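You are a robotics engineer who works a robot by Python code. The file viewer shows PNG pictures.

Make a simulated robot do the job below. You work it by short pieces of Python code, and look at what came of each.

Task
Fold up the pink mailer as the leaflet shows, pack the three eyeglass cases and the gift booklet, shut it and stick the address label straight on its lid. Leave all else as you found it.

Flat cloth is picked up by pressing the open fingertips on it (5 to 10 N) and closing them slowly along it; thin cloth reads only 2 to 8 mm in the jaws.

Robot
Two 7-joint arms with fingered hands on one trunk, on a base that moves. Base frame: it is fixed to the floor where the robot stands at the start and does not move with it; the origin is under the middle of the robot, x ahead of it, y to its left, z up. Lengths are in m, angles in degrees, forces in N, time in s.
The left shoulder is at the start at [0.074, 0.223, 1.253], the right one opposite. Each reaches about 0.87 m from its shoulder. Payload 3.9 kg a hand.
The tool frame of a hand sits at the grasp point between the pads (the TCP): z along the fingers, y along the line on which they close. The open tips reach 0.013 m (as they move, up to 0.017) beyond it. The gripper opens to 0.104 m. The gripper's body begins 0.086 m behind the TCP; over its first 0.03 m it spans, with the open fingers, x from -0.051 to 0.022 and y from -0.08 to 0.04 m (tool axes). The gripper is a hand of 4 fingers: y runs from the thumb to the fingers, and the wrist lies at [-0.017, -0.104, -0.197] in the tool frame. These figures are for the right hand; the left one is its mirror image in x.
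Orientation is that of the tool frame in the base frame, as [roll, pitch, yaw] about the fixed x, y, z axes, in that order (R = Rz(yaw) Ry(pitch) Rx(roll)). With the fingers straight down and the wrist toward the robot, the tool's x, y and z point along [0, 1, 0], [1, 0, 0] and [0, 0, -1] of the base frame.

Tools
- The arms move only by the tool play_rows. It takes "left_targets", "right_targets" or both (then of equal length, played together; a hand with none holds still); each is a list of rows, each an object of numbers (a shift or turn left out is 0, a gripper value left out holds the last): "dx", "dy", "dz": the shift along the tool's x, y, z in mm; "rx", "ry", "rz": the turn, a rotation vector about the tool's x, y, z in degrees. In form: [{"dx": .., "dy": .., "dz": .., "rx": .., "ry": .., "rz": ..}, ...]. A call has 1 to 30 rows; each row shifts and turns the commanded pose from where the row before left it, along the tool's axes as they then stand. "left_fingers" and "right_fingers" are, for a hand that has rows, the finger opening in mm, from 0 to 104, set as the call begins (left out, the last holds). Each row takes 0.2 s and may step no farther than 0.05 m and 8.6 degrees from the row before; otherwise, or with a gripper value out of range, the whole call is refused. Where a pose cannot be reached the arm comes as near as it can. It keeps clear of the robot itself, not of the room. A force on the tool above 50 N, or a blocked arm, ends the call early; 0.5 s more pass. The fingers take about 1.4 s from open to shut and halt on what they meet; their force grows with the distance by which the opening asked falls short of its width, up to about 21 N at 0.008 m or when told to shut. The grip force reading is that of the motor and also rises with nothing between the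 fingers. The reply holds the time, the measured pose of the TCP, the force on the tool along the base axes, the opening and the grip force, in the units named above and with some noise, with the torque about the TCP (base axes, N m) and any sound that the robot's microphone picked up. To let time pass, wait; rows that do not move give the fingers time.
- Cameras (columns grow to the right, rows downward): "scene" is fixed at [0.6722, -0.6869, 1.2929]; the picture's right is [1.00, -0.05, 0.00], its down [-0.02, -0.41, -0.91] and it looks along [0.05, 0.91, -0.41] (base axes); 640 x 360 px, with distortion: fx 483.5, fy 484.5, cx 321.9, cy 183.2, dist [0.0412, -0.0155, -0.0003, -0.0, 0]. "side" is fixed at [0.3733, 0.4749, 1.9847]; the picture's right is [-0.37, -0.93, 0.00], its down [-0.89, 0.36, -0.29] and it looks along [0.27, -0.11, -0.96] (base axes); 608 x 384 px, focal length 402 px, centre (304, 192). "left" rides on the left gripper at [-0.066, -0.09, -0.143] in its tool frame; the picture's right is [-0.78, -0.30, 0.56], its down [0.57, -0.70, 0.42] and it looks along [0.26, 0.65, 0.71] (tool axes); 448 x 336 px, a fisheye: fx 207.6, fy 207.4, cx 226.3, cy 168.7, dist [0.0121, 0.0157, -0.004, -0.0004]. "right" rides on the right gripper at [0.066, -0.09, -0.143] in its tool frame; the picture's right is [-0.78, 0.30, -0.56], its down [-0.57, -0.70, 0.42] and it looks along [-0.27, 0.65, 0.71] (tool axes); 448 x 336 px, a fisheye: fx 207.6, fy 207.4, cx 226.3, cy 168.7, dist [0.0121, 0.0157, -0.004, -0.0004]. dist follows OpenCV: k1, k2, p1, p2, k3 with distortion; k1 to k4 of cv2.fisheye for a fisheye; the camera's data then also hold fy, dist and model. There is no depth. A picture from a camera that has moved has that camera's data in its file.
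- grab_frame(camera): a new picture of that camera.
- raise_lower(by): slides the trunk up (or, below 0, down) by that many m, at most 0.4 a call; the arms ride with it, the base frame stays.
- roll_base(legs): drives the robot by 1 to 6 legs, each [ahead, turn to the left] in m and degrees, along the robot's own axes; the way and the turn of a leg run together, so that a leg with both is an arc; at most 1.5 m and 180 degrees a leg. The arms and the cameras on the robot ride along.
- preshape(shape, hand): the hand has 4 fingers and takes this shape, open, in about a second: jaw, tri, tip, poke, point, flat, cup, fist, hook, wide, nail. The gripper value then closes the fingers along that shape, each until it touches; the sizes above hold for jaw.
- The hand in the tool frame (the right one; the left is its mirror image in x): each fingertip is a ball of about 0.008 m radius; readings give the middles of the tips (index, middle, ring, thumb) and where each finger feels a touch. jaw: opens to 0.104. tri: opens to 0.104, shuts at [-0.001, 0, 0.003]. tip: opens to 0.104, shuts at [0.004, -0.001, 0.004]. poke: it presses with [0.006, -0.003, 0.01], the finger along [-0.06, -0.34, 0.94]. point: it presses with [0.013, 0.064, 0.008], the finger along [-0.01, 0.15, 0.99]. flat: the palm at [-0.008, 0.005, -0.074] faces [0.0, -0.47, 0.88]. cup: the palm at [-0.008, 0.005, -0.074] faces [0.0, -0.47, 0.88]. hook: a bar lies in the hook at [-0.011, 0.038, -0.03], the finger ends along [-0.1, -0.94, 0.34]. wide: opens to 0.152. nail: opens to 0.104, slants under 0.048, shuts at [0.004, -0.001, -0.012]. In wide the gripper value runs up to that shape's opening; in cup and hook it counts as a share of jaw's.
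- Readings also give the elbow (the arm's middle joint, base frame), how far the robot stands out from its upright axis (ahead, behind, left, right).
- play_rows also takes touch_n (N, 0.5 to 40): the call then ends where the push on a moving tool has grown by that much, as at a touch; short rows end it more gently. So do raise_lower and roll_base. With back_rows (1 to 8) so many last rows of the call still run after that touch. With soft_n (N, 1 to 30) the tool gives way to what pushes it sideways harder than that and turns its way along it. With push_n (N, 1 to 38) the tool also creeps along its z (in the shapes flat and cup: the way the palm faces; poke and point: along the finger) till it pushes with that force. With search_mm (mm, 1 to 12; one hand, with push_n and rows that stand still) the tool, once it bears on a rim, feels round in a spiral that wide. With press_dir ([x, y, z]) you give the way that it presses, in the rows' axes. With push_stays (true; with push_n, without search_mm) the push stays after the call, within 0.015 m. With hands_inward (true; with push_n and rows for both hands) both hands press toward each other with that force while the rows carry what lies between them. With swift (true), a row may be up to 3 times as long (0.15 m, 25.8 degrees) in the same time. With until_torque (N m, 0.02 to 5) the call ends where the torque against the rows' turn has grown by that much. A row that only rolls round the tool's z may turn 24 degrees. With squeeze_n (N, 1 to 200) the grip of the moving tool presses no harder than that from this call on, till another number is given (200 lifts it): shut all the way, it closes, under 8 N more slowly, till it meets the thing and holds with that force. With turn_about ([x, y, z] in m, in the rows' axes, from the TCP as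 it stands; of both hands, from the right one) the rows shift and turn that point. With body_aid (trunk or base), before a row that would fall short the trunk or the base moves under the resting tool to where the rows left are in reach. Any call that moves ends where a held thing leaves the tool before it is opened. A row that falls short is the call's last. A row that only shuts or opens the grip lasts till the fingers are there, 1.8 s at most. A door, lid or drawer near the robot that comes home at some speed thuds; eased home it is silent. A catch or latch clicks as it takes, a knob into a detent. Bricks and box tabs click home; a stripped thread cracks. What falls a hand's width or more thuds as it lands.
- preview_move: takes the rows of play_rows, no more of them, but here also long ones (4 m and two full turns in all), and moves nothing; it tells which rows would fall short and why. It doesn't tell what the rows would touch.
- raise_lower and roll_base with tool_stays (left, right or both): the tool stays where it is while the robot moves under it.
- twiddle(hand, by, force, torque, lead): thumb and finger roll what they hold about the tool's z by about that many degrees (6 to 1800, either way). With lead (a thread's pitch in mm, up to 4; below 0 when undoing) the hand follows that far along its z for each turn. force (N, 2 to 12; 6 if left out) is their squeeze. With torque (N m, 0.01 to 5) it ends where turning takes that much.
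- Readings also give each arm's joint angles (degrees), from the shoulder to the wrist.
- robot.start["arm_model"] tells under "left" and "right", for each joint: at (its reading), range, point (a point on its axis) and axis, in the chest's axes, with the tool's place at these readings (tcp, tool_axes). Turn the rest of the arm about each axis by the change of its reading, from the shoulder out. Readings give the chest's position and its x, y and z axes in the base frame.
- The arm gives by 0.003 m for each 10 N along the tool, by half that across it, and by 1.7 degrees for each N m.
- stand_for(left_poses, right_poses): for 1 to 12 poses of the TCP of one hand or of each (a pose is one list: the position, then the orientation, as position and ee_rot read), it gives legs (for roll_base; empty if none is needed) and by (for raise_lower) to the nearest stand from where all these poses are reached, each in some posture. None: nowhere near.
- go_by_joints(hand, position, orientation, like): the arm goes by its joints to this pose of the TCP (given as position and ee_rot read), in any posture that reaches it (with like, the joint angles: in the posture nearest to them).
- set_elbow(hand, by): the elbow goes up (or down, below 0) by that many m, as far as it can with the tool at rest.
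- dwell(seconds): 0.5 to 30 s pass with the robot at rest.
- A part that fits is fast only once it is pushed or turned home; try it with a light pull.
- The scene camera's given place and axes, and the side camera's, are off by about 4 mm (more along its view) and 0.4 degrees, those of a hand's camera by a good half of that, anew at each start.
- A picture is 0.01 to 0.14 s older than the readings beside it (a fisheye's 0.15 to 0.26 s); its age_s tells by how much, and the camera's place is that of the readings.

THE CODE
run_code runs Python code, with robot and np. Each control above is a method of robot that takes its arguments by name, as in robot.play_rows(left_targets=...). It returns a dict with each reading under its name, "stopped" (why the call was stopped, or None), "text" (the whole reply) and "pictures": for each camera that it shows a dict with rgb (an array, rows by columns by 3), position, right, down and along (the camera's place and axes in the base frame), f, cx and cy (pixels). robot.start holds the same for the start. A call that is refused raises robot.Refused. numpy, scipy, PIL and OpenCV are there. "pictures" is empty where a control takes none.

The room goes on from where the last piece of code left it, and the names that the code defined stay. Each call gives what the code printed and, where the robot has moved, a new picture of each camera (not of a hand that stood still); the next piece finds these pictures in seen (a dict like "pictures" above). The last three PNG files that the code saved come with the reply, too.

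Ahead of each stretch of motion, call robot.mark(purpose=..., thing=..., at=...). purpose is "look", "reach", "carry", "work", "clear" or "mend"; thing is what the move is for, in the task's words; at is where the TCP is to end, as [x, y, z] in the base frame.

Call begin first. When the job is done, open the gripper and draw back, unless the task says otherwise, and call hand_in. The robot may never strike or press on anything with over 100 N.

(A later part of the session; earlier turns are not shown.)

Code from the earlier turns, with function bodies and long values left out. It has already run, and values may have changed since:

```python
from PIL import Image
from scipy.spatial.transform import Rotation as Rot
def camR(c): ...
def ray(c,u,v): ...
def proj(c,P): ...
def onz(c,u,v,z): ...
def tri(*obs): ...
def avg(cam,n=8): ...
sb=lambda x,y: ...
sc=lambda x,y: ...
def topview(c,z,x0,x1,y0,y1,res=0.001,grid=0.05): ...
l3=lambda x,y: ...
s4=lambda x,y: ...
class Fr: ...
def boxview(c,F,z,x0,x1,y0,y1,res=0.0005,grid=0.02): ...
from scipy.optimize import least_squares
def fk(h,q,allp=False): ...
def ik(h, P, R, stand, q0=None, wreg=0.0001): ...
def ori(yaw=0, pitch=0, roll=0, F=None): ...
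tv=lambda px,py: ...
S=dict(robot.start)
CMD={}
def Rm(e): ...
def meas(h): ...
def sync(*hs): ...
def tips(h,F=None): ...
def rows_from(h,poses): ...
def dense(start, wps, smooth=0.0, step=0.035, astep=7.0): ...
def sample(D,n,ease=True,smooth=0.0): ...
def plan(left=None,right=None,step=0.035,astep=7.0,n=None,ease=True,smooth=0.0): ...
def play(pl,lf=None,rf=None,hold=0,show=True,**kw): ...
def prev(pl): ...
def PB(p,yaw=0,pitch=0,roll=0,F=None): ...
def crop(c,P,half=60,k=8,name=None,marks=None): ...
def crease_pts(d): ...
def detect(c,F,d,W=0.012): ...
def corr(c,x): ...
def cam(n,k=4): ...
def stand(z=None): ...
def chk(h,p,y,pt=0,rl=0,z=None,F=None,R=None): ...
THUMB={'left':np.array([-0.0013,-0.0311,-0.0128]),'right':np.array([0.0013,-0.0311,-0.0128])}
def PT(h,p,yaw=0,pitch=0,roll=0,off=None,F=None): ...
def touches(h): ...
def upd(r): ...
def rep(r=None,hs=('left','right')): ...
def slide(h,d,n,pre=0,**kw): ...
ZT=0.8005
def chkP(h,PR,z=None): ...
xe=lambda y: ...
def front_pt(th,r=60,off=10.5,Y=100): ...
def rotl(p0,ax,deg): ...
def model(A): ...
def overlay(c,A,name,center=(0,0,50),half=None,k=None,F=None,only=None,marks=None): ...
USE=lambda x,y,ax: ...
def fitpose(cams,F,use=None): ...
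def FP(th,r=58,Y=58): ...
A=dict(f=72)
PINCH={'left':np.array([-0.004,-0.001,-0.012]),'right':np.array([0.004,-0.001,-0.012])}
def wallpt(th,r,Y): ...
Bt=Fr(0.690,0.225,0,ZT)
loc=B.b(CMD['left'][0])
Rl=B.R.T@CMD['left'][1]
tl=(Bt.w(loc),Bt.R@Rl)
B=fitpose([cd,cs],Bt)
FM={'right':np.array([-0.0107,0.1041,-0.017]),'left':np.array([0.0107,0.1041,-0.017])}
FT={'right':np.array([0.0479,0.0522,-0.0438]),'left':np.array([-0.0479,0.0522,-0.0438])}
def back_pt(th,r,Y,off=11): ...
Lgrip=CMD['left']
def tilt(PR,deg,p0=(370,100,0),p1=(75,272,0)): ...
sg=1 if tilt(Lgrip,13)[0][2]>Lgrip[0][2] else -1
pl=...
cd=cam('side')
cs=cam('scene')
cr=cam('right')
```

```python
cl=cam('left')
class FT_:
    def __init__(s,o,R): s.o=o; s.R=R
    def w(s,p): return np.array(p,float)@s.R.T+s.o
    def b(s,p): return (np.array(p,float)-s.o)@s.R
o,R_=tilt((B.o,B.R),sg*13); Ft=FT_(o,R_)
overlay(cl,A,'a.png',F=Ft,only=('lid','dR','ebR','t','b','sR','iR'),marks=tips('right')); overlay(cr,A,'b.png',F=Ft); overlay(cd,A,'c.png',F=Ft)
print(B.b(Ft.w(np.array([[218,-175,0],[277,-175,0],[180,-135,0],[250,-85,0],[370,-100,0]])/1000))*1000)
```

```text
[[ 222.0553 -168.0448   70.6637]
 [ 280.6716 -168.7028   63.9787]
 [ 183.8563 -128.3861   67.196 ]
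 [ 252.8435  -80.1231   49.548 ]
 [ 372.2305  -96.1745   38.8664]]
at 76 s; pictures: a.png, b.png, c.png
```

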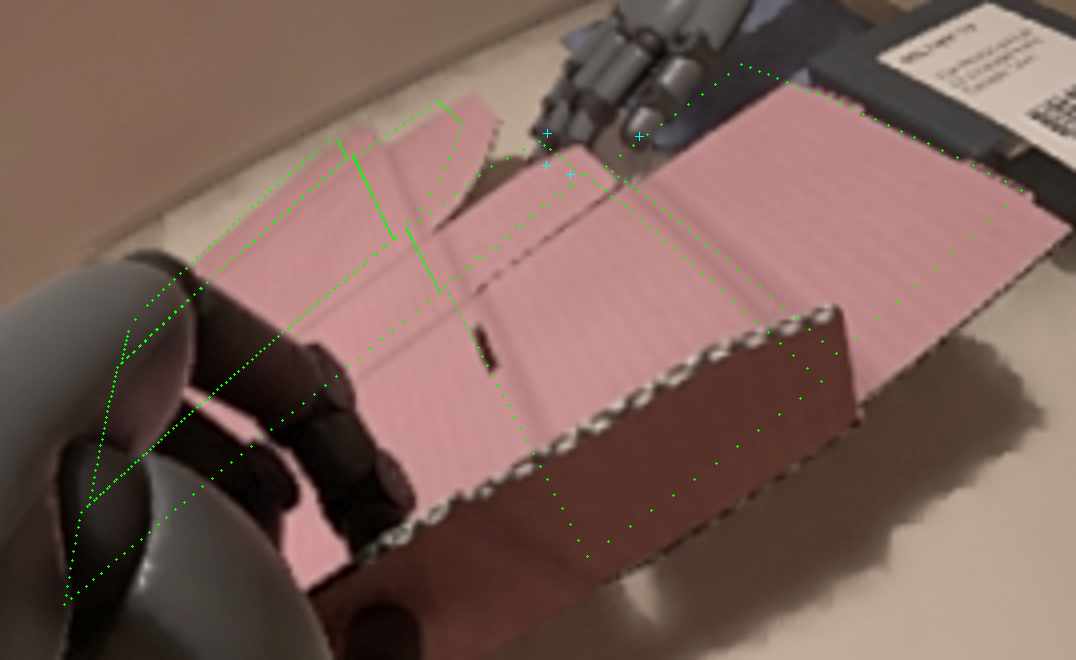

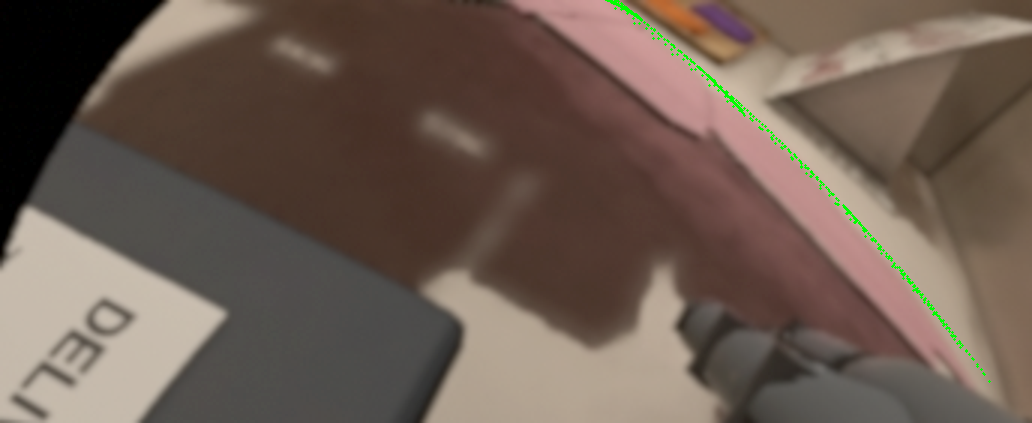

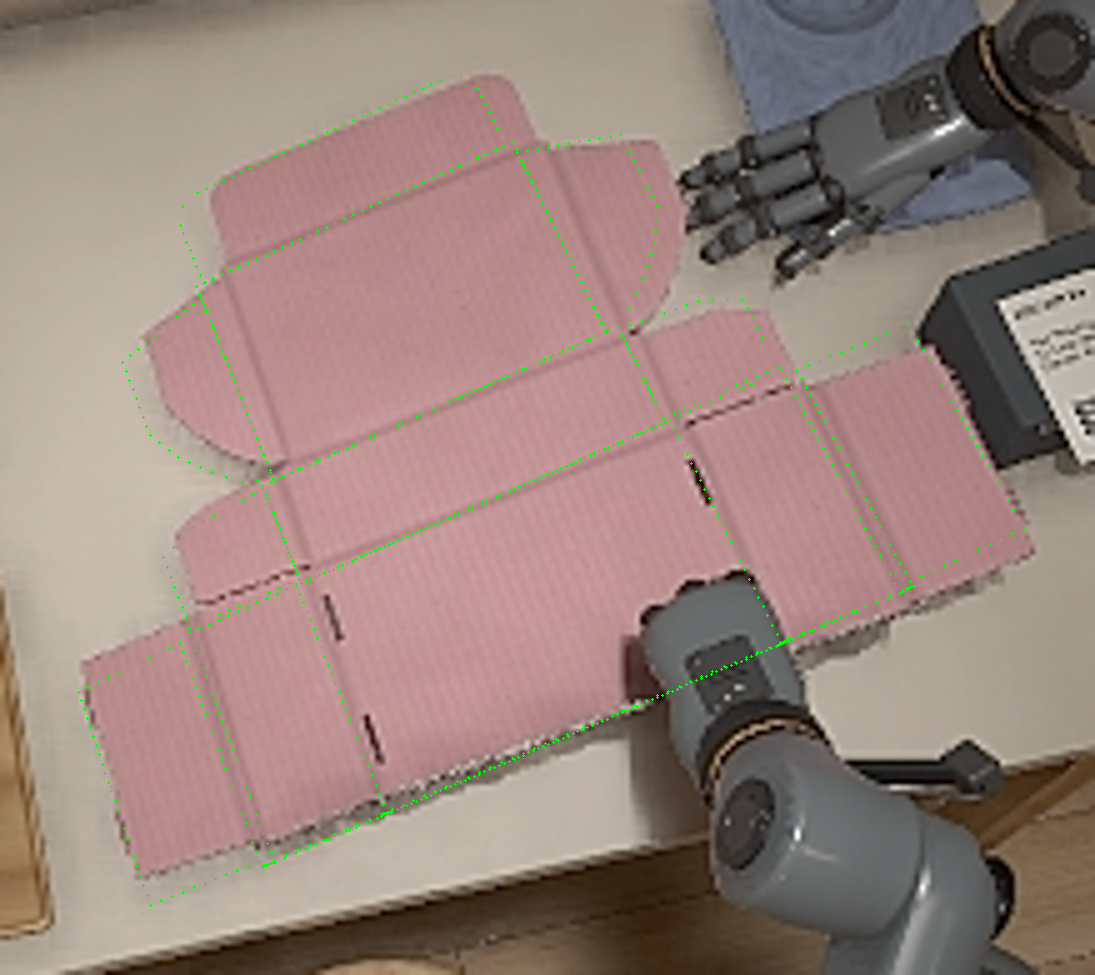

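```python
OV={}
_ov=overlay
def overlay(c,A,name,**k):
    OV[name]=(c,)+_ov(c,A,name,**k)
def pk(name,x,y):
    c,x0,y0,k=OV[name]; return (c,x0+x/k-.5,y0+y/k-.5)
overlay(cl,A,'a.png',F=Ft,only=('lid','dR','ebR','t','b','sR','iR'),marks=tips('right')); overlay(cr,A,'b.png',F=Ft); overlay(cd,A,'c.png',F=Ft)
def fitmodel(pts,A,free,F,posefree=True,prior=None):
    # pts: (panel,vertex index,(cam,u,v))
    def un(x):
        A2=dict(A); A2.update(zip(free,x[3:])); return A2,Fr(x[0],x[1],x[2],ZT)
    x0=np.r_[F.o[:2],F.yaw,[A.get(k,0.) for k in free]]
    def f(x):
        A2,F2=un(x); M=model(A2)
        r=[proj(c,F2.w(M[n][i]/1000))[0]-[u,v] for n,i,(c,u,v) in pts]
        return np.r_[np.concatenate(r),(x[:3]-x0[:3])*(np.array([1,1,0.01]) if posefree else np.array([1e4,1e4,100])),(x[3:]-x0[3:])*0.02]
    s=least_squares(f,x0,loss='soft_l1',x_scale=np.r_[.001,.001,.2,np.ones(len(free))]); A2,F2=un(s.x)
    print('pose',s.x[:3],{k:round(float(v),1) for k,v in A2.items()},'res',np.abs(s.fun[:2*len(pts)]).round(1)); return A2,F2
pts=[('dR',5,pk('c.png',657,142)),('lid',3,pk('c.png',543,148)),('lid',0,pk('c.png',628,335)),('floor',1,pk('c.png',683,424)),('iR',2,pk('c.png',932,345)),('iR',3,pk('c.png',1033,550)),('iL',2,pk('c.png',83,665)),('iL',3,pk('c.png',143,878)),('dL',5,pk('c.png',146,340)),('floor',2,pk('c.png',310,566)),
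('dR',5,pk('a.png',473,93)),('dR',4,pk('a.png',501,120)),('lid',0,pk('a.png',432,234)),('iR',2,pk('a.png',790,86)),('iR',3,pk('a.png',1073,228)),('floor',1,pk('a.png',472,294)),('lid',0,pk('b.png',714,128))]
A2,F2=fitmodel(pts,dict(A,rx=-5,ry=8,dz=60),['rx','ry','dz','b','lid'],B)
M=model(A2); print(B.b(F2.w(M['dR']/1000))*1000); print(B.b(F2.w(M['ebR']/1000))*1000);print(B.b(F2.w(M['lid']/1000))*1000,B.b(F2.w(M['t']/1000))*1000,B.b(F2.w(M['iL']/1000))*1000)
overlay(cr,A2,'b.png',F=F2);overlay(cl,A2,'a.png',F=F2)
import os; os.remove('c.png')
```

```text
pose [ 0.695   0.2225 -3.345 ] {'f': 72.0, 'rx': -9.8, 'ry': 7.7, 'dz': 59.9, 'b': -1.3, 'lid': 5.3} res [0.4 0.5 0.6 1.7 0.5 0.7 1.3 0.5 0.1 0.  0.7 0.1 0.2 0.3 0.1 0.  0.2 0.6
 0.3 0.8 0.3 0.5 0.  0.9 0.  2.2 0.3 0.3 2.1 0.2 2.  0.5 0.4 1. ]
[[ 151.1985 -120.4507   58.5957]
 [ 157.4033 -139.525    61.3657]
 [ 171.7022 -156.0628   63.1101]
 [ 190.9838 -172.8615   64.5315]
 [ 213.4174 -185.8781   65.0808]
 [ 272.2136 -188.9576   61.2695]
 [ 294.701  -127.9667   49.2935]]
[[  80.879  -123.571    70.825 ]
 [  77.8761 -196.4373   83.3744]
 [ 129.1279 -199.938    75.312 ]
 [ 140.9435 -177.0462   69.5365]
 [ 146.915  -128.0815   60.4369]]
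[[ 149.7036 -120.3724   58.6926]
 [ 158.7935  100.1958   20.7052]
 [ 312.7598   92.1318   10.7247]
 [ 303.6699 -128.4364   48.7121]] [[ 303.8728 -123.513    47.8642]
 [ 312.5569   87.2084   11.5726]
 [ 361.3876   84.6508    8.4073]
 [ 374.0992   78.0642    8.585 ]
 [ 378.5544   65.0024   10.4667]
 [ 371.4124 -108.3011   40.3139]
 [ 365.9021 -120.841    42.8416]
 [ 352.7035 -126.0706   44.6989]] [[-61.3028 204.4691  36.8873]
 [ 87.0728 194.9366  17.0428]
 [ 87.935  263.9912   5.4363]
 [-56.4839 273.2695  24.7516]]
at 76 s; pictures: b.png, a.png
```

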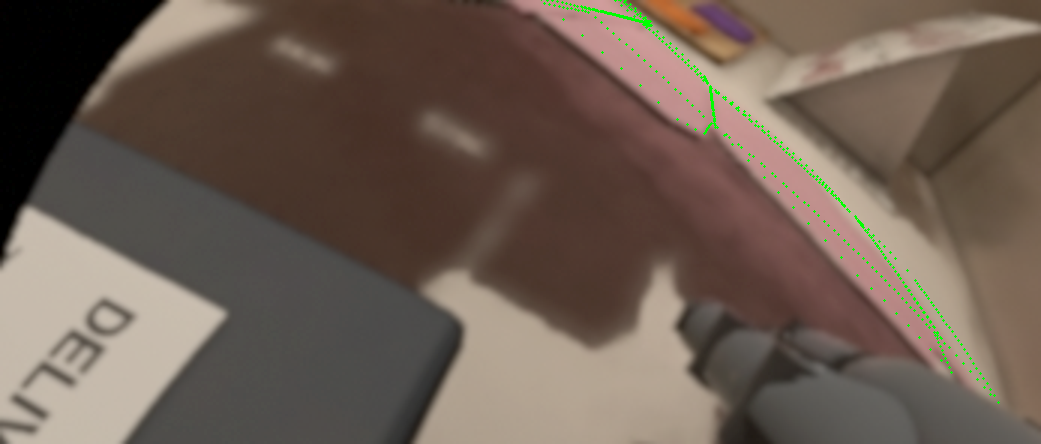

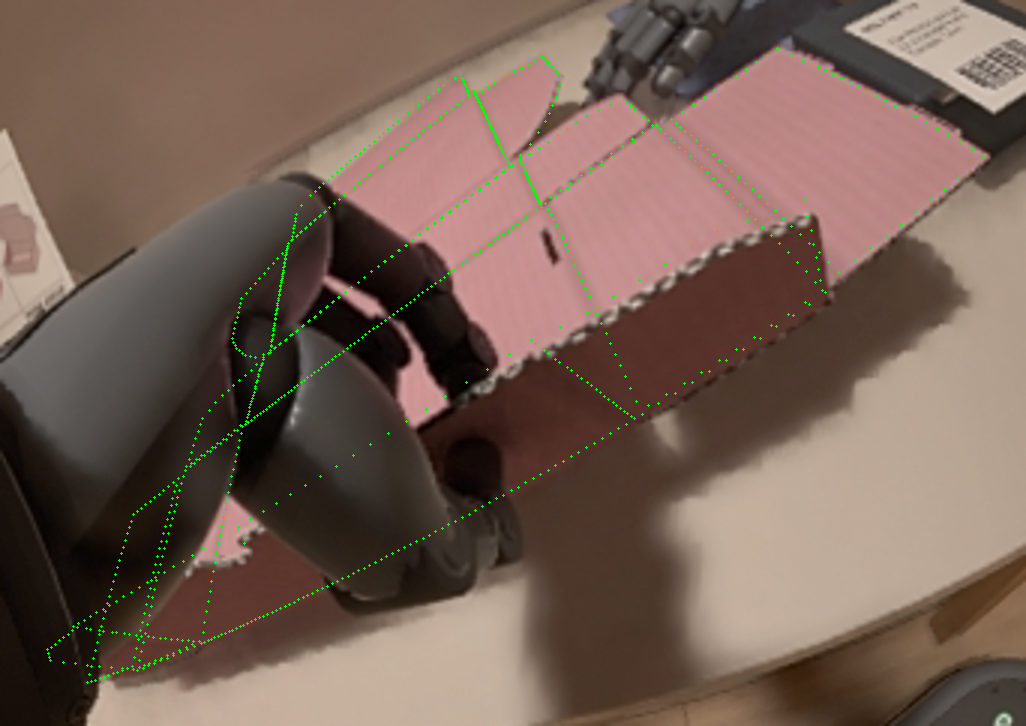

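```python
sync('right')
tr=PT('right',(249,-100,13),78,8,off=FM['right'])
robot.mark(purpose='reach',thing='pink mailer: under the lid',at=tr[0].tolist())
r=play(plan(right=[PT('right',(238,-155,13),78,4,off=FM['right']),tr],step=0.018,smooth=0.5))
robot.mark(purpose='carry',thing='pink mailer: set its front down',at=Lgrip[0].tolist())
a=B.w((-0.079,0,0)); Rp=Rot.from_rotvec(B.R[:,1]*np.radians(-7)).as_matrix()
Ldown=(a+Rp@(Lgrip[0]-a)+[0,0,0.002],Rp@Lgrip[1])
r=play(plan(left=[tilt(Lgrip,sg*7),Ldown],step=0.014,smooth=1),hold=2)
cd=cam('side'); cs=cam('scene'); cl=cam('left')
```

```text
t 77.6 stopped: None
  | left_touch: [[-0.0108, -0.0039, -0.0068], [0.0108, -0.0057, -0.0318], -, [0.0008, -0.0071, -0.0115]]
  | right_touch: [-, [-0.0105, 0.0411, -0.0837], -, -]
  | right joints allow a turn about the tool's z of: [140.0, -10.0]
right B pos [ 218.6 -195.   -18.5] err [ 1.   1.3 -0.2] F(B) [-0.   0.2 -0.9] w 0.0962 gf 0.2 q [50, 19, -44, 45, 89, -50, -63] elb [ 0.58 -0.22  1.09]
    tips [[221.3, -103.0, 18.7], [250.2, -96.6, 16.7], [276.2, -112.7, 18.7], [187.8, -138.8, 35.7]]
    touch(B) right [None, [234.7, -169.1, 70.2], None, None]
t 80.1 stopped: None
  | left_mean force: [0.36, 0.14, 0.17]
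  | left_touch: [[-0.0104, -0.0028, -0.0059], -, -, [-0.0003, -0.0071, -0.0114]]
  | right_mean force: [-0.14, -0.09, -0.42]
  | right_touch: [[0.0135, 0.0375, -0.0841], -, -, -]
  | left joints allow a turn about the tool's z of: [120.0, -40.0]
left B pos [-96.9 -90.   41.2] err [-0.9 -1.1  2.1] F(B) [ 0.6 -0.1  0.7] w 0.0001 gf 9.6 q [-31, 28, -43, 124, -47, -37, 56] elb [0.12 0.31 1.02]
    tips [[-99.4, -97.3, 52.4], [-119.2, -78.6, 93.9], [-122.7, -59.9, 100.5], [-115.1, -90.3, 48.5]]
    touch(B) left [[-102.0, -100.3, 45.6], None, None, [-107.7, -90.0, 49.2]]
at 80 s; pictures: scene, right, left, side
```

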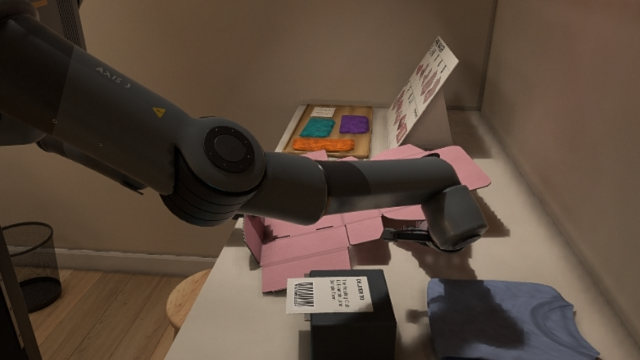

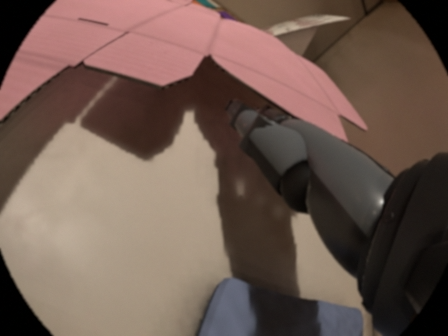

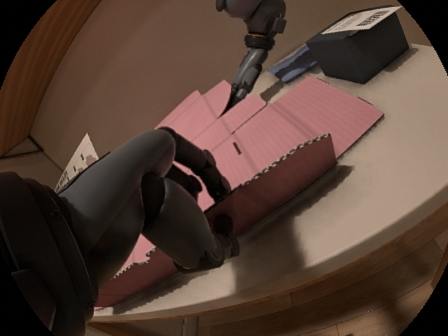

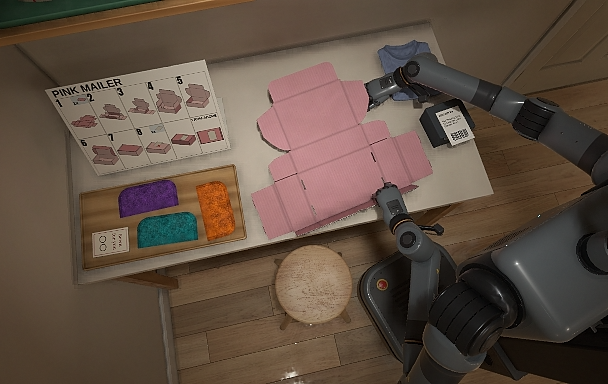

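```python
robot.mark(purpose='clear',thing='pink mailer: front wall',at=B.w((-0.03,0.17,0.09)).tolist())
P,R=CMD['left']
pl=plan(left=[(P+[-0.006,0,0.06],R),PB((-70,30,120),-35,10),PB((-28,178,85),-86,10)],smooth=0.8)
pl['left']=[(P,R)]*2+pl['left']
prev(pl)
r=play(pl,lf=40)
r=upd(robot.preshape(shape='flat',hand='left')); sync('left'); print(S['left_fingertips'])
cd=cam('side'); cs=cam('scene'); cl=cam('left')
A1=dict(f=72,ry=-12,dz=16.5)
overlay(cd,A1,'a.png'); overlay(cl,A1,'b.png',marks=tips('left'))
```

```text
17 rows; every row is in reach
left fingertips at the last pose, as now bent (base frame): [[0.659, 0.4, 0.899], [0.676, 0.412, 0.943], [0.695, 0.417, 0.95], [0.664, 0.416, 0.897]]
t 86.0 stopped: None
  | left joints allow a turn about the tool's z of: [110.0, -60.0]
left B pos [-28.3 177.7  88.5] err [-0.3 -0.3  3.5] F(B) [-0.2 -0.   0.5] w 0.0401 gf 0.1 q [30, 75, -41, 85, 128, -75, -94] elb [0.35 0.5  1.19]
    tips [[-37.2, 152.2, 104.6], [-18.2, 189.2, 133.4], [1.0, 195.5, 141.0], [-30.1, 207.8, 96.3]]
[[-0.0162, 0.0899, -0.0199], [0.0109, 0.1003, -0.0132], [0.0381, 0.0903, -0.0171], [-0.0481, 0.0511, -0.0447]]
at 87 s; pictures: scene, right, left, side, a.png, b.png
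```

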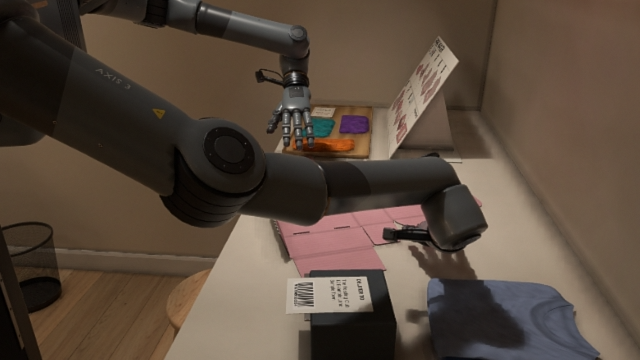

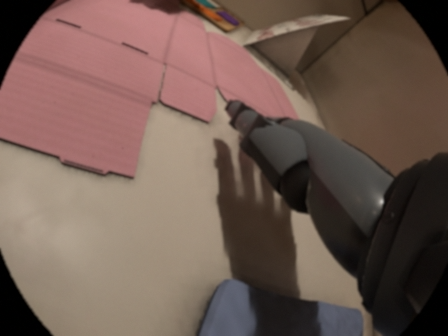

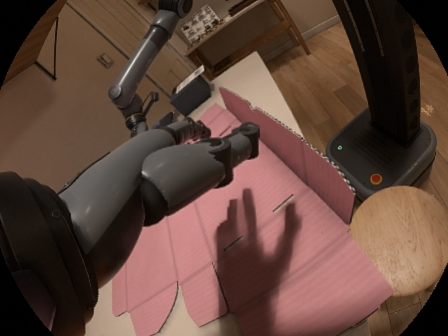

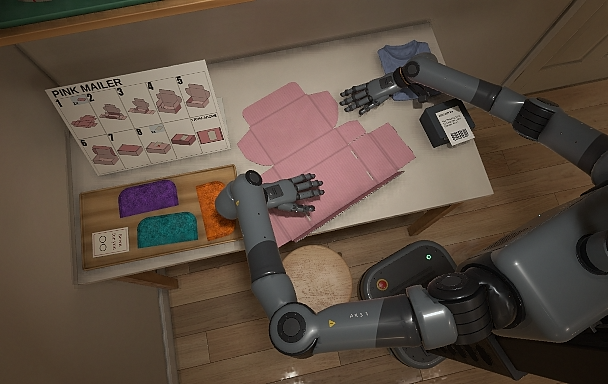

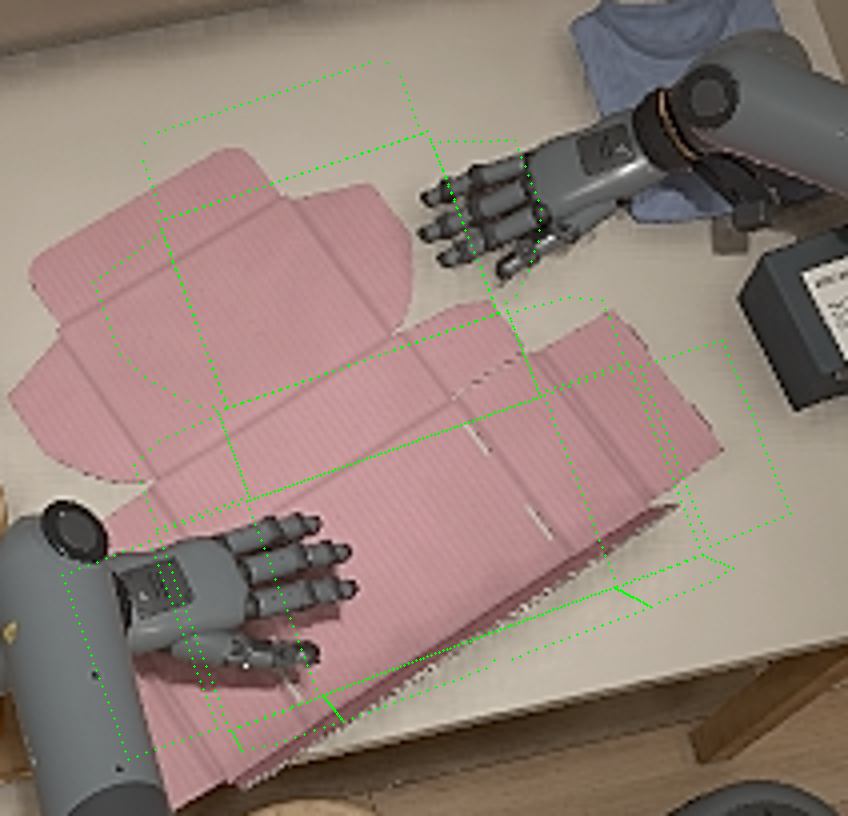

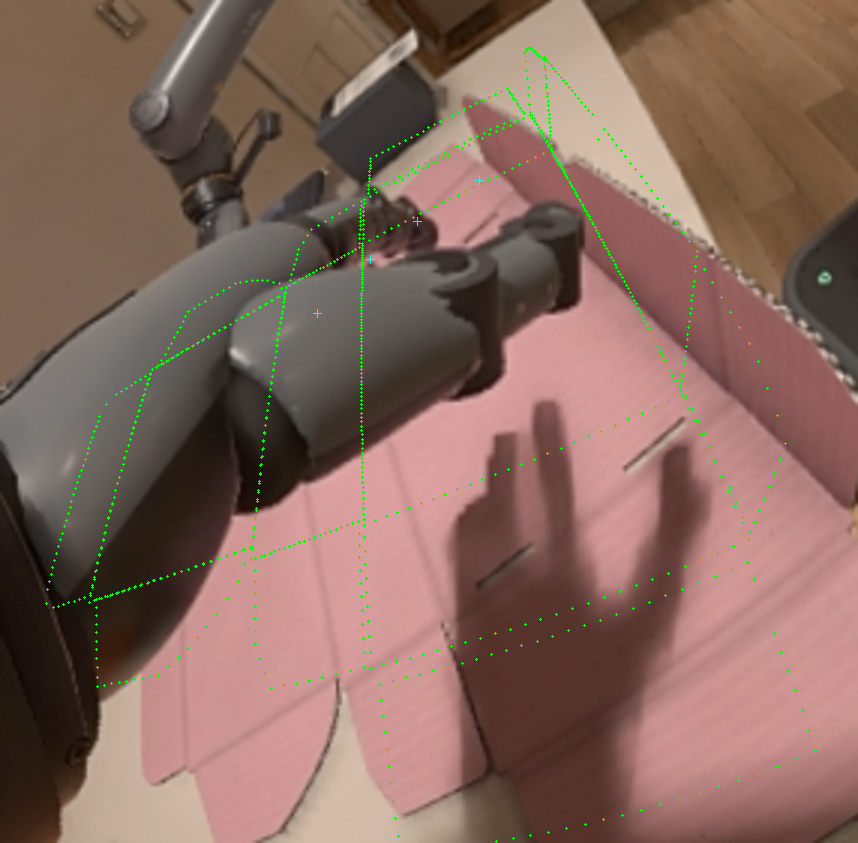

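```python
Bg=Fr(0.70,0.285,14,ZT)
pts=[('dR',5,pk('a.png',370,184)),('lid',3,pk('a.png',283,197)),('lid',0,pk('a.png',393,333)),('floor',1,pk('a.png',456,398)),('iR',2,pk('a.png',612,311)),('iR',3,pk('a.png',724,450)),('dL',5,pk('a.png',8,396)),('lid',2,pk('a.png',60,328))]
_,Bg=fitmodel(pts,dict(f=72),[],Bg); B=fitpose([cd,cs],Bg); rep()
print(B.w(np.array([[73,273,0],[-73,273,0],[277,175,0],[-79,123,0]])/1000))
Bt=Fr(0.690,0.225,0,ZT)
def hookpose(th,r,Y,yaw,pitch,lag,F,off=11):
    R=F.R@Rot.from_euler('y',-(th-lag),degrees=True).as_matrix()@ori(yaw,pitch)
    return (F.w(np.array(back_pt(th,r,Y,off))/1000)-R@THUMB['right'],R)
q=np.array(S['right_joint angles'])
for th,yaw,p,lag in [(14,65,30,14),(30,65,40,12),(50,70,50,12),(70,80,58,15),(90,95,62,15),(110,95,65,18),(130,95,70,18),(152,92,75,20)]:
    P,R=hookpose(th,132,-157,yaw,p,lag,Bt); q,e,ea,pt=ik('right',P,R,stand(),q)
    print(th,q.round(),round(e*1000,1),round(ea,1),'wrist',(Bt.b(pt[5])*1000).round(),'cam',(Bt.b(P+R@[0.066,-0.09,-0.143])*1000).round(),'elb',pt[3].round(2))
```

```text
pose [ 0.6986  0.2583 11.6386] {'f': 72.0} res [0.1 0.2 1.2 0.7 0.1 0.7 0.1 0.  0.1 0.3 0.3 0.  0.  0.1 0.8 0.3]
fit [ 0.6973  0.2587 11.7185] 40 0.13790562876316026
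left B pos [ -2.8 145.6  88.3] err [0. 0. 0.] F(B) [-0.4  0.5 -0.1] w 0.096 gf 0.1 q [30, 75, -41, 86, 128, -75, -94] elb [0.35 0.5  1.19]
    tips [[-32.1, 63.9, 123.2], [-7.1, 48.5, 118.4], [21.4, 54.6, 120.6], [-57.1, 110.8, 141.0]]
right B pos [ 156.5 -271.9  -18.6] err [ 1.2  1.1 -0.3] F(B) [-0.6  0.2 -1.4] w 0.0 gf 0.1 q [50, 19, -44, 46, 89, -49, -63] elb [ 0.58 -0.23  1.09]
    tips [[178.5, -184.4, 13.9], [207.4, -186.7, 10.0], [231.0, -204.3, 18.5], [139.0, -210.2, 35.5]]
[[0.7134 0.5409 0.8005]
 [0.5704 0.5112 0.8005]
 [0.933  0.4864 0.8005]
 [0.595  0.3631 0.8005]]
14 [ 40.  17. -35.  58.  92. -32. -62.] 0.0 0.0 wrist [ 160. -306.  145.] cam [ 102. -235.  106.] elb [ 0.55 -0.24  1.05]
30 [ 26.  14. -21.  72. 101. -33. -96.] 0.0 0.0 wrist [ 115. -323.  129.] cam [  72. -246.   82.] elb [ 0.5  -0.25  1.01]
50 [  20.    9.   -9.   75.  113.  -53. -130.] 0.0 0.0 wrist [  97. -340.  115.] cam [  64. -264.   60.] elb [ 0.46 -0.24  0.99]
70 [  19.   12.  -10.   79.  115.  -68. -145.] 0.0 0.0 wrist [  96. -352.  129.] cam [  68. -285.   60.] elb [ 0.46 -0.25  0.99]
90 [  16.   18.  -17.   92.  106.  -72. -152.] 0.0 0.0 wrist [  78. -351.  173.] cam [  68. -305.   86.] elb [ 0.45 -0.28  0.99]
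110 [   8.   20.  -19.  101.  102.  -71. -167.] 0.0 0.0 wrist [  32. -352.  164.] cam [  44. -305.   77.] elb [ 0.41 -0.3   0.98]
130 [   4.   27.  -29.  114.   90.  -64. -170.] 12.9 9.5 wrist [ -17. -340.  184.] cam [  32. -305.   65.] elb [ 0.4  -0.33  0.99]
152 [  60.   50. -116.  100.   30.   36. -114.] 0.0 0.0 wrist [ -32. -353.  107.] cam [  25. -300.   44.] elb [ 0.58 -0.35  1.17]
at 87 s; pictures: none, as the robot has not moved
```

```python
Bt=Fr(0.690,0.235,0,ZT)
sync()
tl=PT('left',wallpt(72,55,-92),-3,15,off=PINCH['left'])
robot.mark(purpose='mend',thing='pink mailer: front wall and lid flap',at=tl[0].tolist())
Pr,Rr=CMD['right']
pl=plan(left=[PB((-70,10,115),-35,12)],right=[(Pr+[0,-0.01,0.03],Rr),PT('right',(185,-225,70),66,25,F=Bt)],smooth=0.5)
r=play(pl,show=False)
upd(robot.preshape(shape='nail',hand='left')); upd(robot.preshape(shape='nail',hand='right')); sync()
pl=plan(left=[(tl[0]+[-0.010,0,0.05],tl[1]),tl],right=[PT('right',(178,-243,30),66,40,F=Bt)],step=0.028,smooth=0.5)
r=play(pl,lf=44,rf=46)
print(S['right_fingertips'])
cl=cam('left'); overlay(cl,A,'a.png',marks=tips('left'))
```

```text
t 94.5 stopped: None
  | left joints allow a turn about the tool's z of: [330.0, -70.0]
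  | right joints allow a turn about the tool's z of: [20.0, -80.0]
left B pos [-92.5 -88.7  43.3] err [-0.8 -0.5  0.8] F(B) [ 0.4  0.5 -0.5] w 0.0442 gf 0.1 q [-16, 32, -48, 123, -37, -59, 66] elb [0.19 0.34 1.  ]
    tips [[-69.5, -99.7, 62.2], [-106.6, -76.8, 87.0], [-111.5, -56.9, 94.0], [-126.4, -86.6, 48.6]]
right B pos [ 132.  -271.7   40.5] err [-0.7 -1.1  0.3] F(B) [-0.3  0.5 -0.9] w 0.0456 gf 0.1 q [26, 26, -24, 72, 107, -39, -79] elb [ 0.5  -0.3   1.02]
    tips [[132.2, -254.7, 68.4], [122.2, -304.5, 74.1], [132.6, -321.1, 77.3], [111.9, -296.7, 29.8]]
[[0.0099, 0.0286, -0.0124], [-0.0112, -0.0031, -0.0465], [-0.0294, -0.0066, -0.0537], [0.0016, -0.0314, -0.0125]]
at 95 s; pictures: scene, right, left, side, a.png
```

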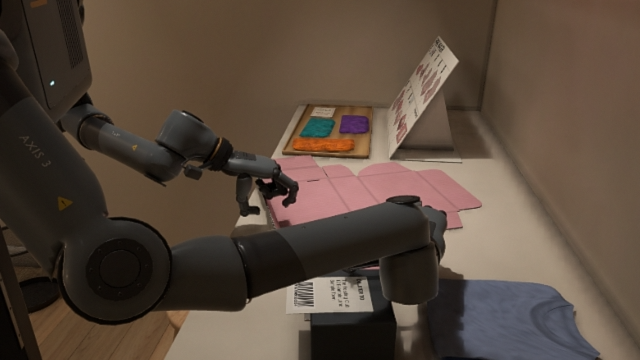

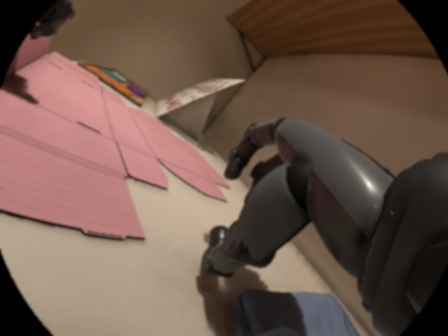

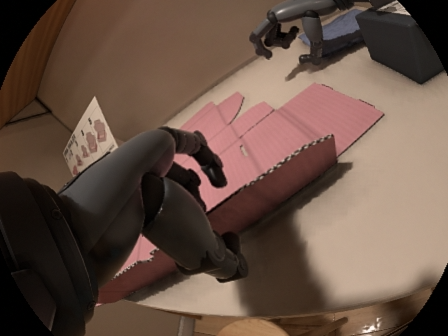

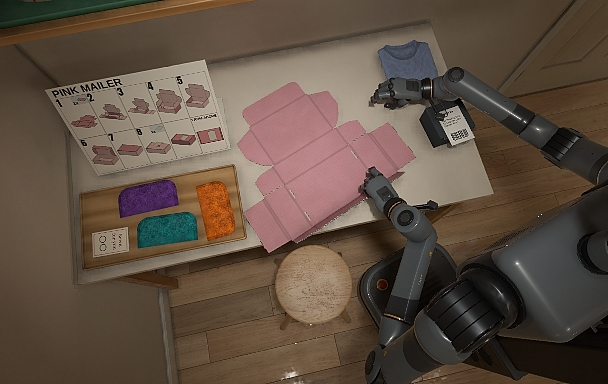

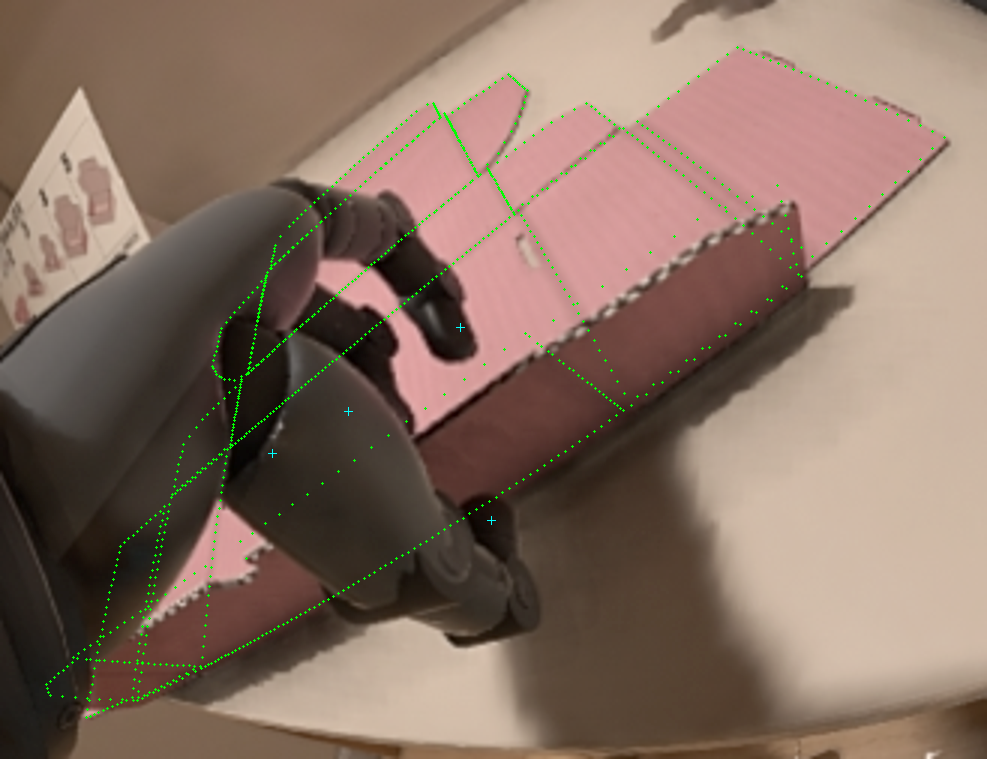

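```python
sync('left')
r=play({'left':[CMD['left']]},lf=0,squeeze_n=10,show=False)
loc=B.b(CMD['left'][0]); Rl=B.R.T@CMD['left'][1]
Bt2=Fr(0.690,0.235,2.0,ZT)
Lgrip=(Bt2.w(loc),Bt2.R@Rl); B=Bt2
robot.mark(purpose='work',thing='pink mailer: tilt it to get under the lid',at=tilt(Lgrip,sg*10)[0].tolist())
pl=plan(left=[Lgrip]+[tilt(Lgrip,sg*a) for a in (3,6,10)],step=0.012,astep=3,smooth=0.5)
r=play(pl)
B=Bt
cd=cam('side'); cr=cam('right'); cl=cam('left')
A2=dict(f=72,rx=-7.5,ry=6,dz=46,lid=5,b=-1)
overlay(cl,A2,'a.png',only=('lid','dR','ebR','t','b','sR','iR'),marks=tips('right')); overlay(cr,A2,'b.png',marks=tips('right')); overlay(cd,A2,'c.png')
```

```text
t 99.4 stopped: None
  | left_touch: [[-0.006, -0.004, -0.0114], -, -, [-0.0008, -0.006, -0.0127]]
  | left joints allow a turn about the tool's z of: [70.0, -90.0]
left B pos [-85.7 -75.7 109.4] err [-0.   1.4 -2. ] F(B) [-0.1  0.5  0.4] w 0.0 gf 9.9 q [-16, 46, -42, 141, -12, -59, 58] elb [0.19 0.41 1.04]
    tips [[-86.4, -81.0, 122.2], [-96.8, -55.4, 162.8], [-100.3, -35.6, 166.1], [-99.5, -73.5, 121.0]]
    touch(B) left [[-91.9, -79.7, 120.7], None, None, [-93.8, -74.3, 120.8]]
at 99 s; pictures: scene, left, side, a.png, b.png, c.png
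```

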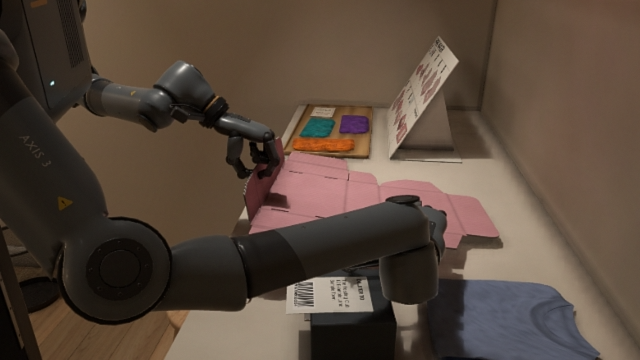

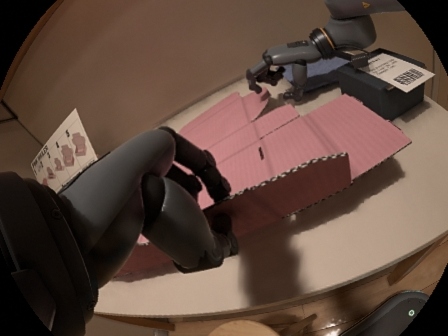

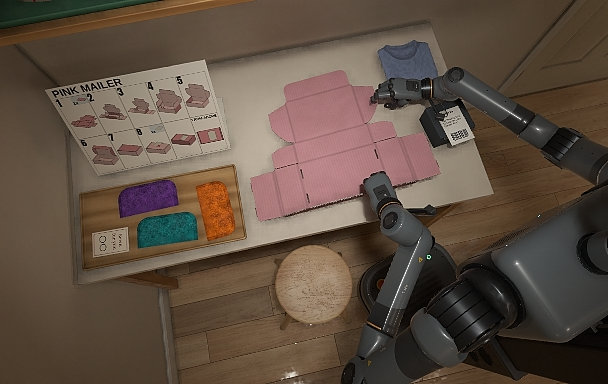

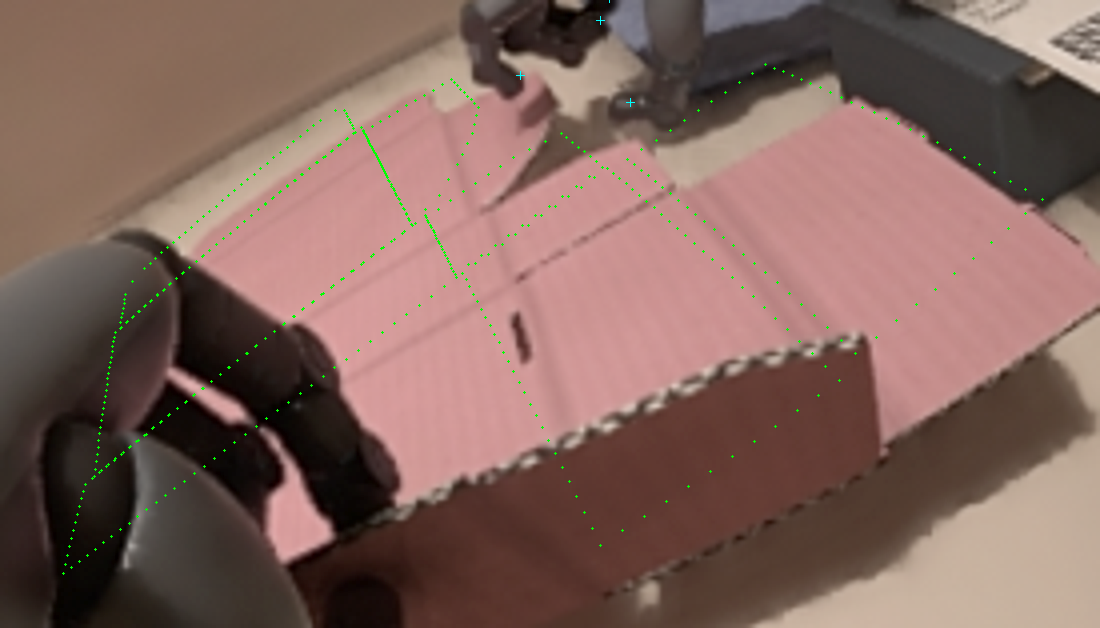

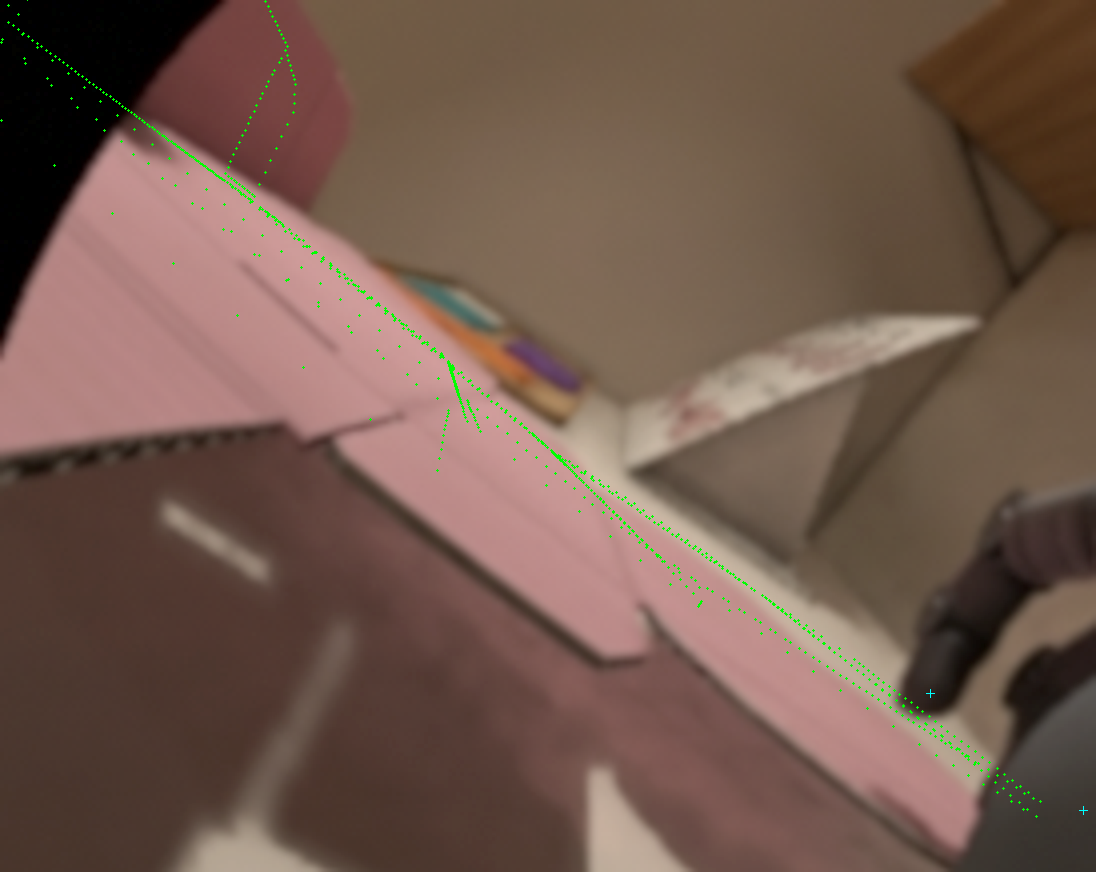

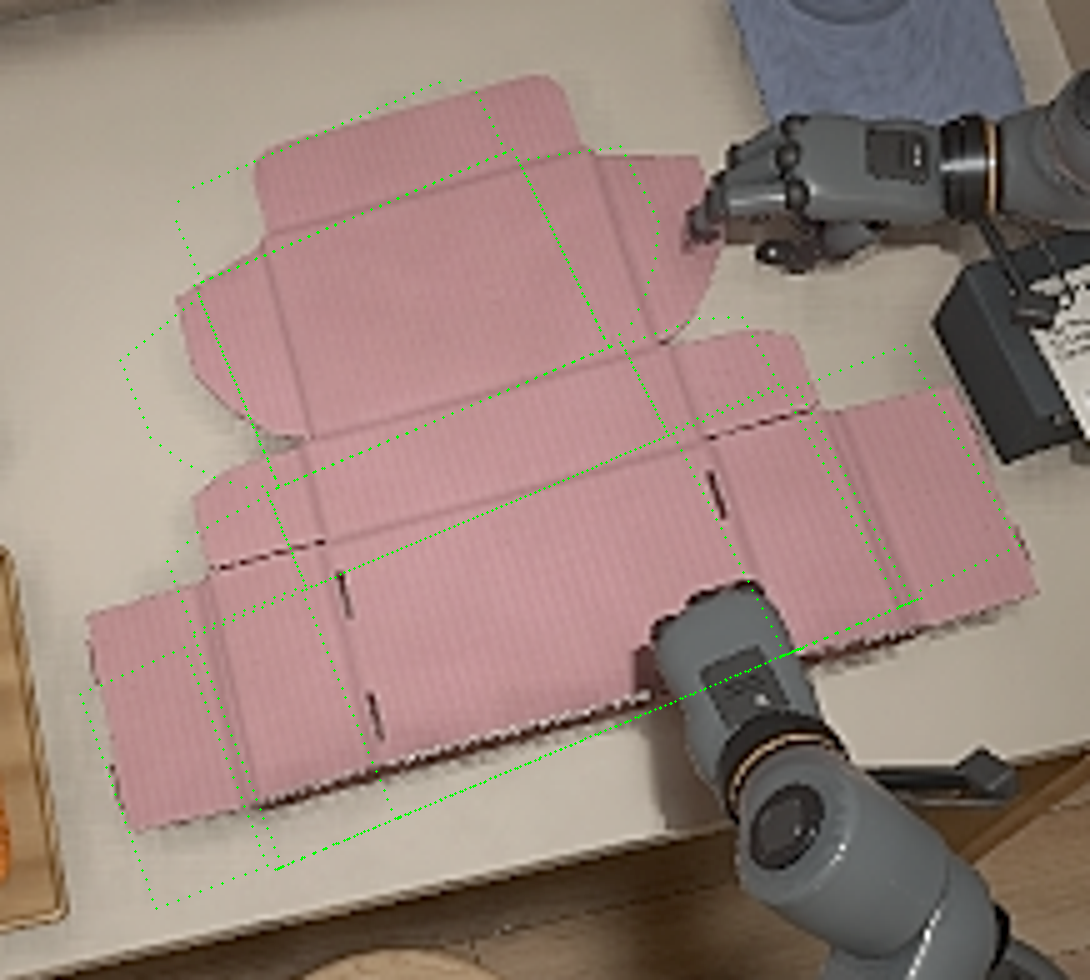

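```python
pts=[('dR',5,pk('c.png',698,157)),('lid',3,pk('c.png',588,150)),('lid',0,pk('c.png',665,343)),('floor',1,pk('c.png',705,438)),('iR',2,pk('c.png',953,385)),('iR',3,pk('c.png',1038,593)),('iL',2,pk('c.png',86,617)),('iL',3,pk('c.png',133,830)),('dL',5,pk('c.png',175,298)),('floor',2,pk('c.png',328,543)),
('dR',5,pk('a.png',537,73)),('lid',0,pk('a.png',482,211)),('iR',2,pk('a.png',852,100)),('floor',1,pk('a.png',514,281)),('lid',3,pk('a.png',438,112)),('lid',0,pk('b.png',640,603)),('floor',1,pk('b.png',403,414)),('ebR',2,pk('b.png',597,660)),('ebR',1,pk('b.png',337,440))]
A2,F2=fitmodel(pts,A2,['rx','ry','dz','b','lid'],B)
M=model(A2); B=F2
print(M['dR'].round(1)); print(M['ebR'].round(1)); print(M['floor'].round(1)); rep()
```

```text
pose [ 0.6987  0.2261 -8.0899] {'f': 72.0, 'rx': -6.0, 'ry': 7.5, 'dz': 44.8, 'lid': 2.9, 'b': 0.0} res [0.3 0.5 0.4 0.2 1.8 1.1 0.3 0.6 0.9 0.1 0.8 0.1 0.2 0.5 1.  0.2 0.3 0.5
 1.8 0.2 0.2 0.7 1.5 0.7 0.3 1.6 1.  2.  1.6 0.7 1.6 0.8 0.1 0.5 1.3 0.4
 0.7 0.5]
[[ 151.9 -113.3   38.2]
 [ 158.9 -132.3   39.6]
 [ 173.8 -148.3   40.1]
 [ 193.8 -164.4   40.2]
 [ 216.7 -176.5   39.6]
 [ 275.5 -177.    35. ]
 [ 295.4 -114.5   26.8]]
[[  81.5 -120.3   48.2]
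 [  81.5 -193.9   55.9]
 [ 133.1 -194.6   49.2]
 [ 144.  -170.9   45.2]
 [ 147.9 -121.2   39.5]]
[[ -78.1 -121.1   69.4]
 [  78.5 -123.2   48.9]
 [  78.5  121.4   23.2]
 [ -78.1  123.6   43.7]]
left B pos [-81.  -81.9 109.4] err [-0.3  1.3 -2. ] F(B) [-0.2  0.5  0.4] w 0.0 gf 9.9 q [-16, 46, -42, 141, -12, -59, 58] elb [0.19 0.41 1.04]
    tips [[-80.7, -87.3, 122.2], [-95.5, -64.0, 162.8], [-102.4, -45.1, 166.1], [-95.0, -82.3, 121.0]]
right B pos [ 210.1 -178.7   40.5] err [-0.5 -1.2  0.3] F(B) [ 0.3 -0.1  0.2] w 0.046 gf 0.1 q [26, 26, -24, 72, 107, -39, -79] elb [ 0.5  -0.3   1.03]
    tips [[204.5, -162.6, 68.4], [212.0, -212.9, 74.1], [227.5, -224.9, 77.3], [199.7, -209.1, 29.9]]
    touch(B) left [[-86.4, -87.0, 120.7], None, None, [-89.2, -82.1, 120.8]]
at 99 s; pictures: none, as the robot has not moved
```

```python
sync('right')
tr=PT('right',(214,-150,25),74,34)
robot.mark(purpose='reach',thing='pink mailer: lid flap',at=tr[0].tolist())
r=play(plan(right=[PT('right',(203,-195,24),74,35),tr],step=0.014,smooth=0.4))
robot.mark(purpose='carry',thing='pink mailer: set its front down',at=Lgrip[0].tolist())
a=Bt2.w((-0.079,0,0)); Rp=Rot.from_rotvec(Bt2.R[:,1]*np.radians(-4)).as_matrix()
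Ldown=(a+Rp@(Lgrip[0]-a)+[0,0,0.001],Rp@Lgrip[1])
pl=plan(left=[tilt(Lgrip,sg*5),Ldown],step=0.012,smooth=1); pl['right']=[CMD['right']]*len(pl['left'])
r=play(pl,hold=2,rf=22)
cd=cam('side'); cr=cam('right'); cl=cam('left')
overlay(cd,dict(f=72,ry=-6,dz=8),'c.png'); overlay(cr,dict(f=72,ry=-6,dz=8),'b.png',marks=tips('right'))
```

```text
t 101.0 stopped: None
  | left_touch: [[-0.0065, -0.0042, -0.0112], -, -, [-0.0003, -0.0062, -0.013]]
  | right joints allow a turn about the tool's z of: [10.0, -30.0]
right B pos [ 224.9 -118.7   32.6] err [0.6 0.  0.8] F(B) [ 0.3  0.3 -0.6] w 0.046 gf 0.0 q [36, 20, -31, 62, 99, -35, -71] elb [ 0.54 -0.26  1.04]
    tips [[220.0, -99.9, 58.9], [227.8, -149.3, 69.3], [243.4, -161.0, 73.3], [214.3, -150.0, 25.3]]
t 103.2 stopped: None
  | left_mean force: [-0.54, 1.69, 4.61]
  | left_touch: [[-0.0102, -0.0041, -0.0073], -, -, [0.0, -0.008, -0.0131]]
  | right_mean force: [0.03, -0.05, -0.15]
  | right_touch: [[0.0026, 0.0114, -0.0052], -, -, [0.0014, -0.0142, -0.0198]]
  | left joints allow a turn about the tool's z of: [120.0, -70.0]
  | right joints allow a turn about the tool's z of: [10.0, -30.0]
left B pos [-86.9 -95.7  43.1] err [ 1.4  0.8 -0.2] F(B) [-0.5  1.4  5.3] w 0.0 gf 10.1 q [-22, 39, -48, 125, -43, -46, 67] elb [0.16 0.37 1.03]
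    tips [[-88.4, -103.1, 54.7], [-109.5, -87.3, 96.9], [-115.5, -68.8, 103.1], [-103.2, -98.3, 51.3]]
right B pos [ 223.8 -117.7   31.5] err [-0.6  1.  -0.3] F(B) [0.6 0.7 1.2] w 0.0183 gf 0.6 q [36, 20, -32, 63, 98, -35, -70] elb [ 0.54 -0.25  1.04]
    tips [[217.9, -109.3, 50.1], [225.2, -149.3, 70.6], [242.5, -162.5, 75.4], [216.8, -140.0, 31.1]]
    touch(B) left [[-92.0, -106.6, 48.6], None, None, [-98.8, -97.2, 52.7]]
    touch(B) right [[223.0, -110.7, 42.2], None, None, [216.2, -139.3, 40.0]]
at 103 s; pictures: scene, right, left, side, c.png, b.png
```

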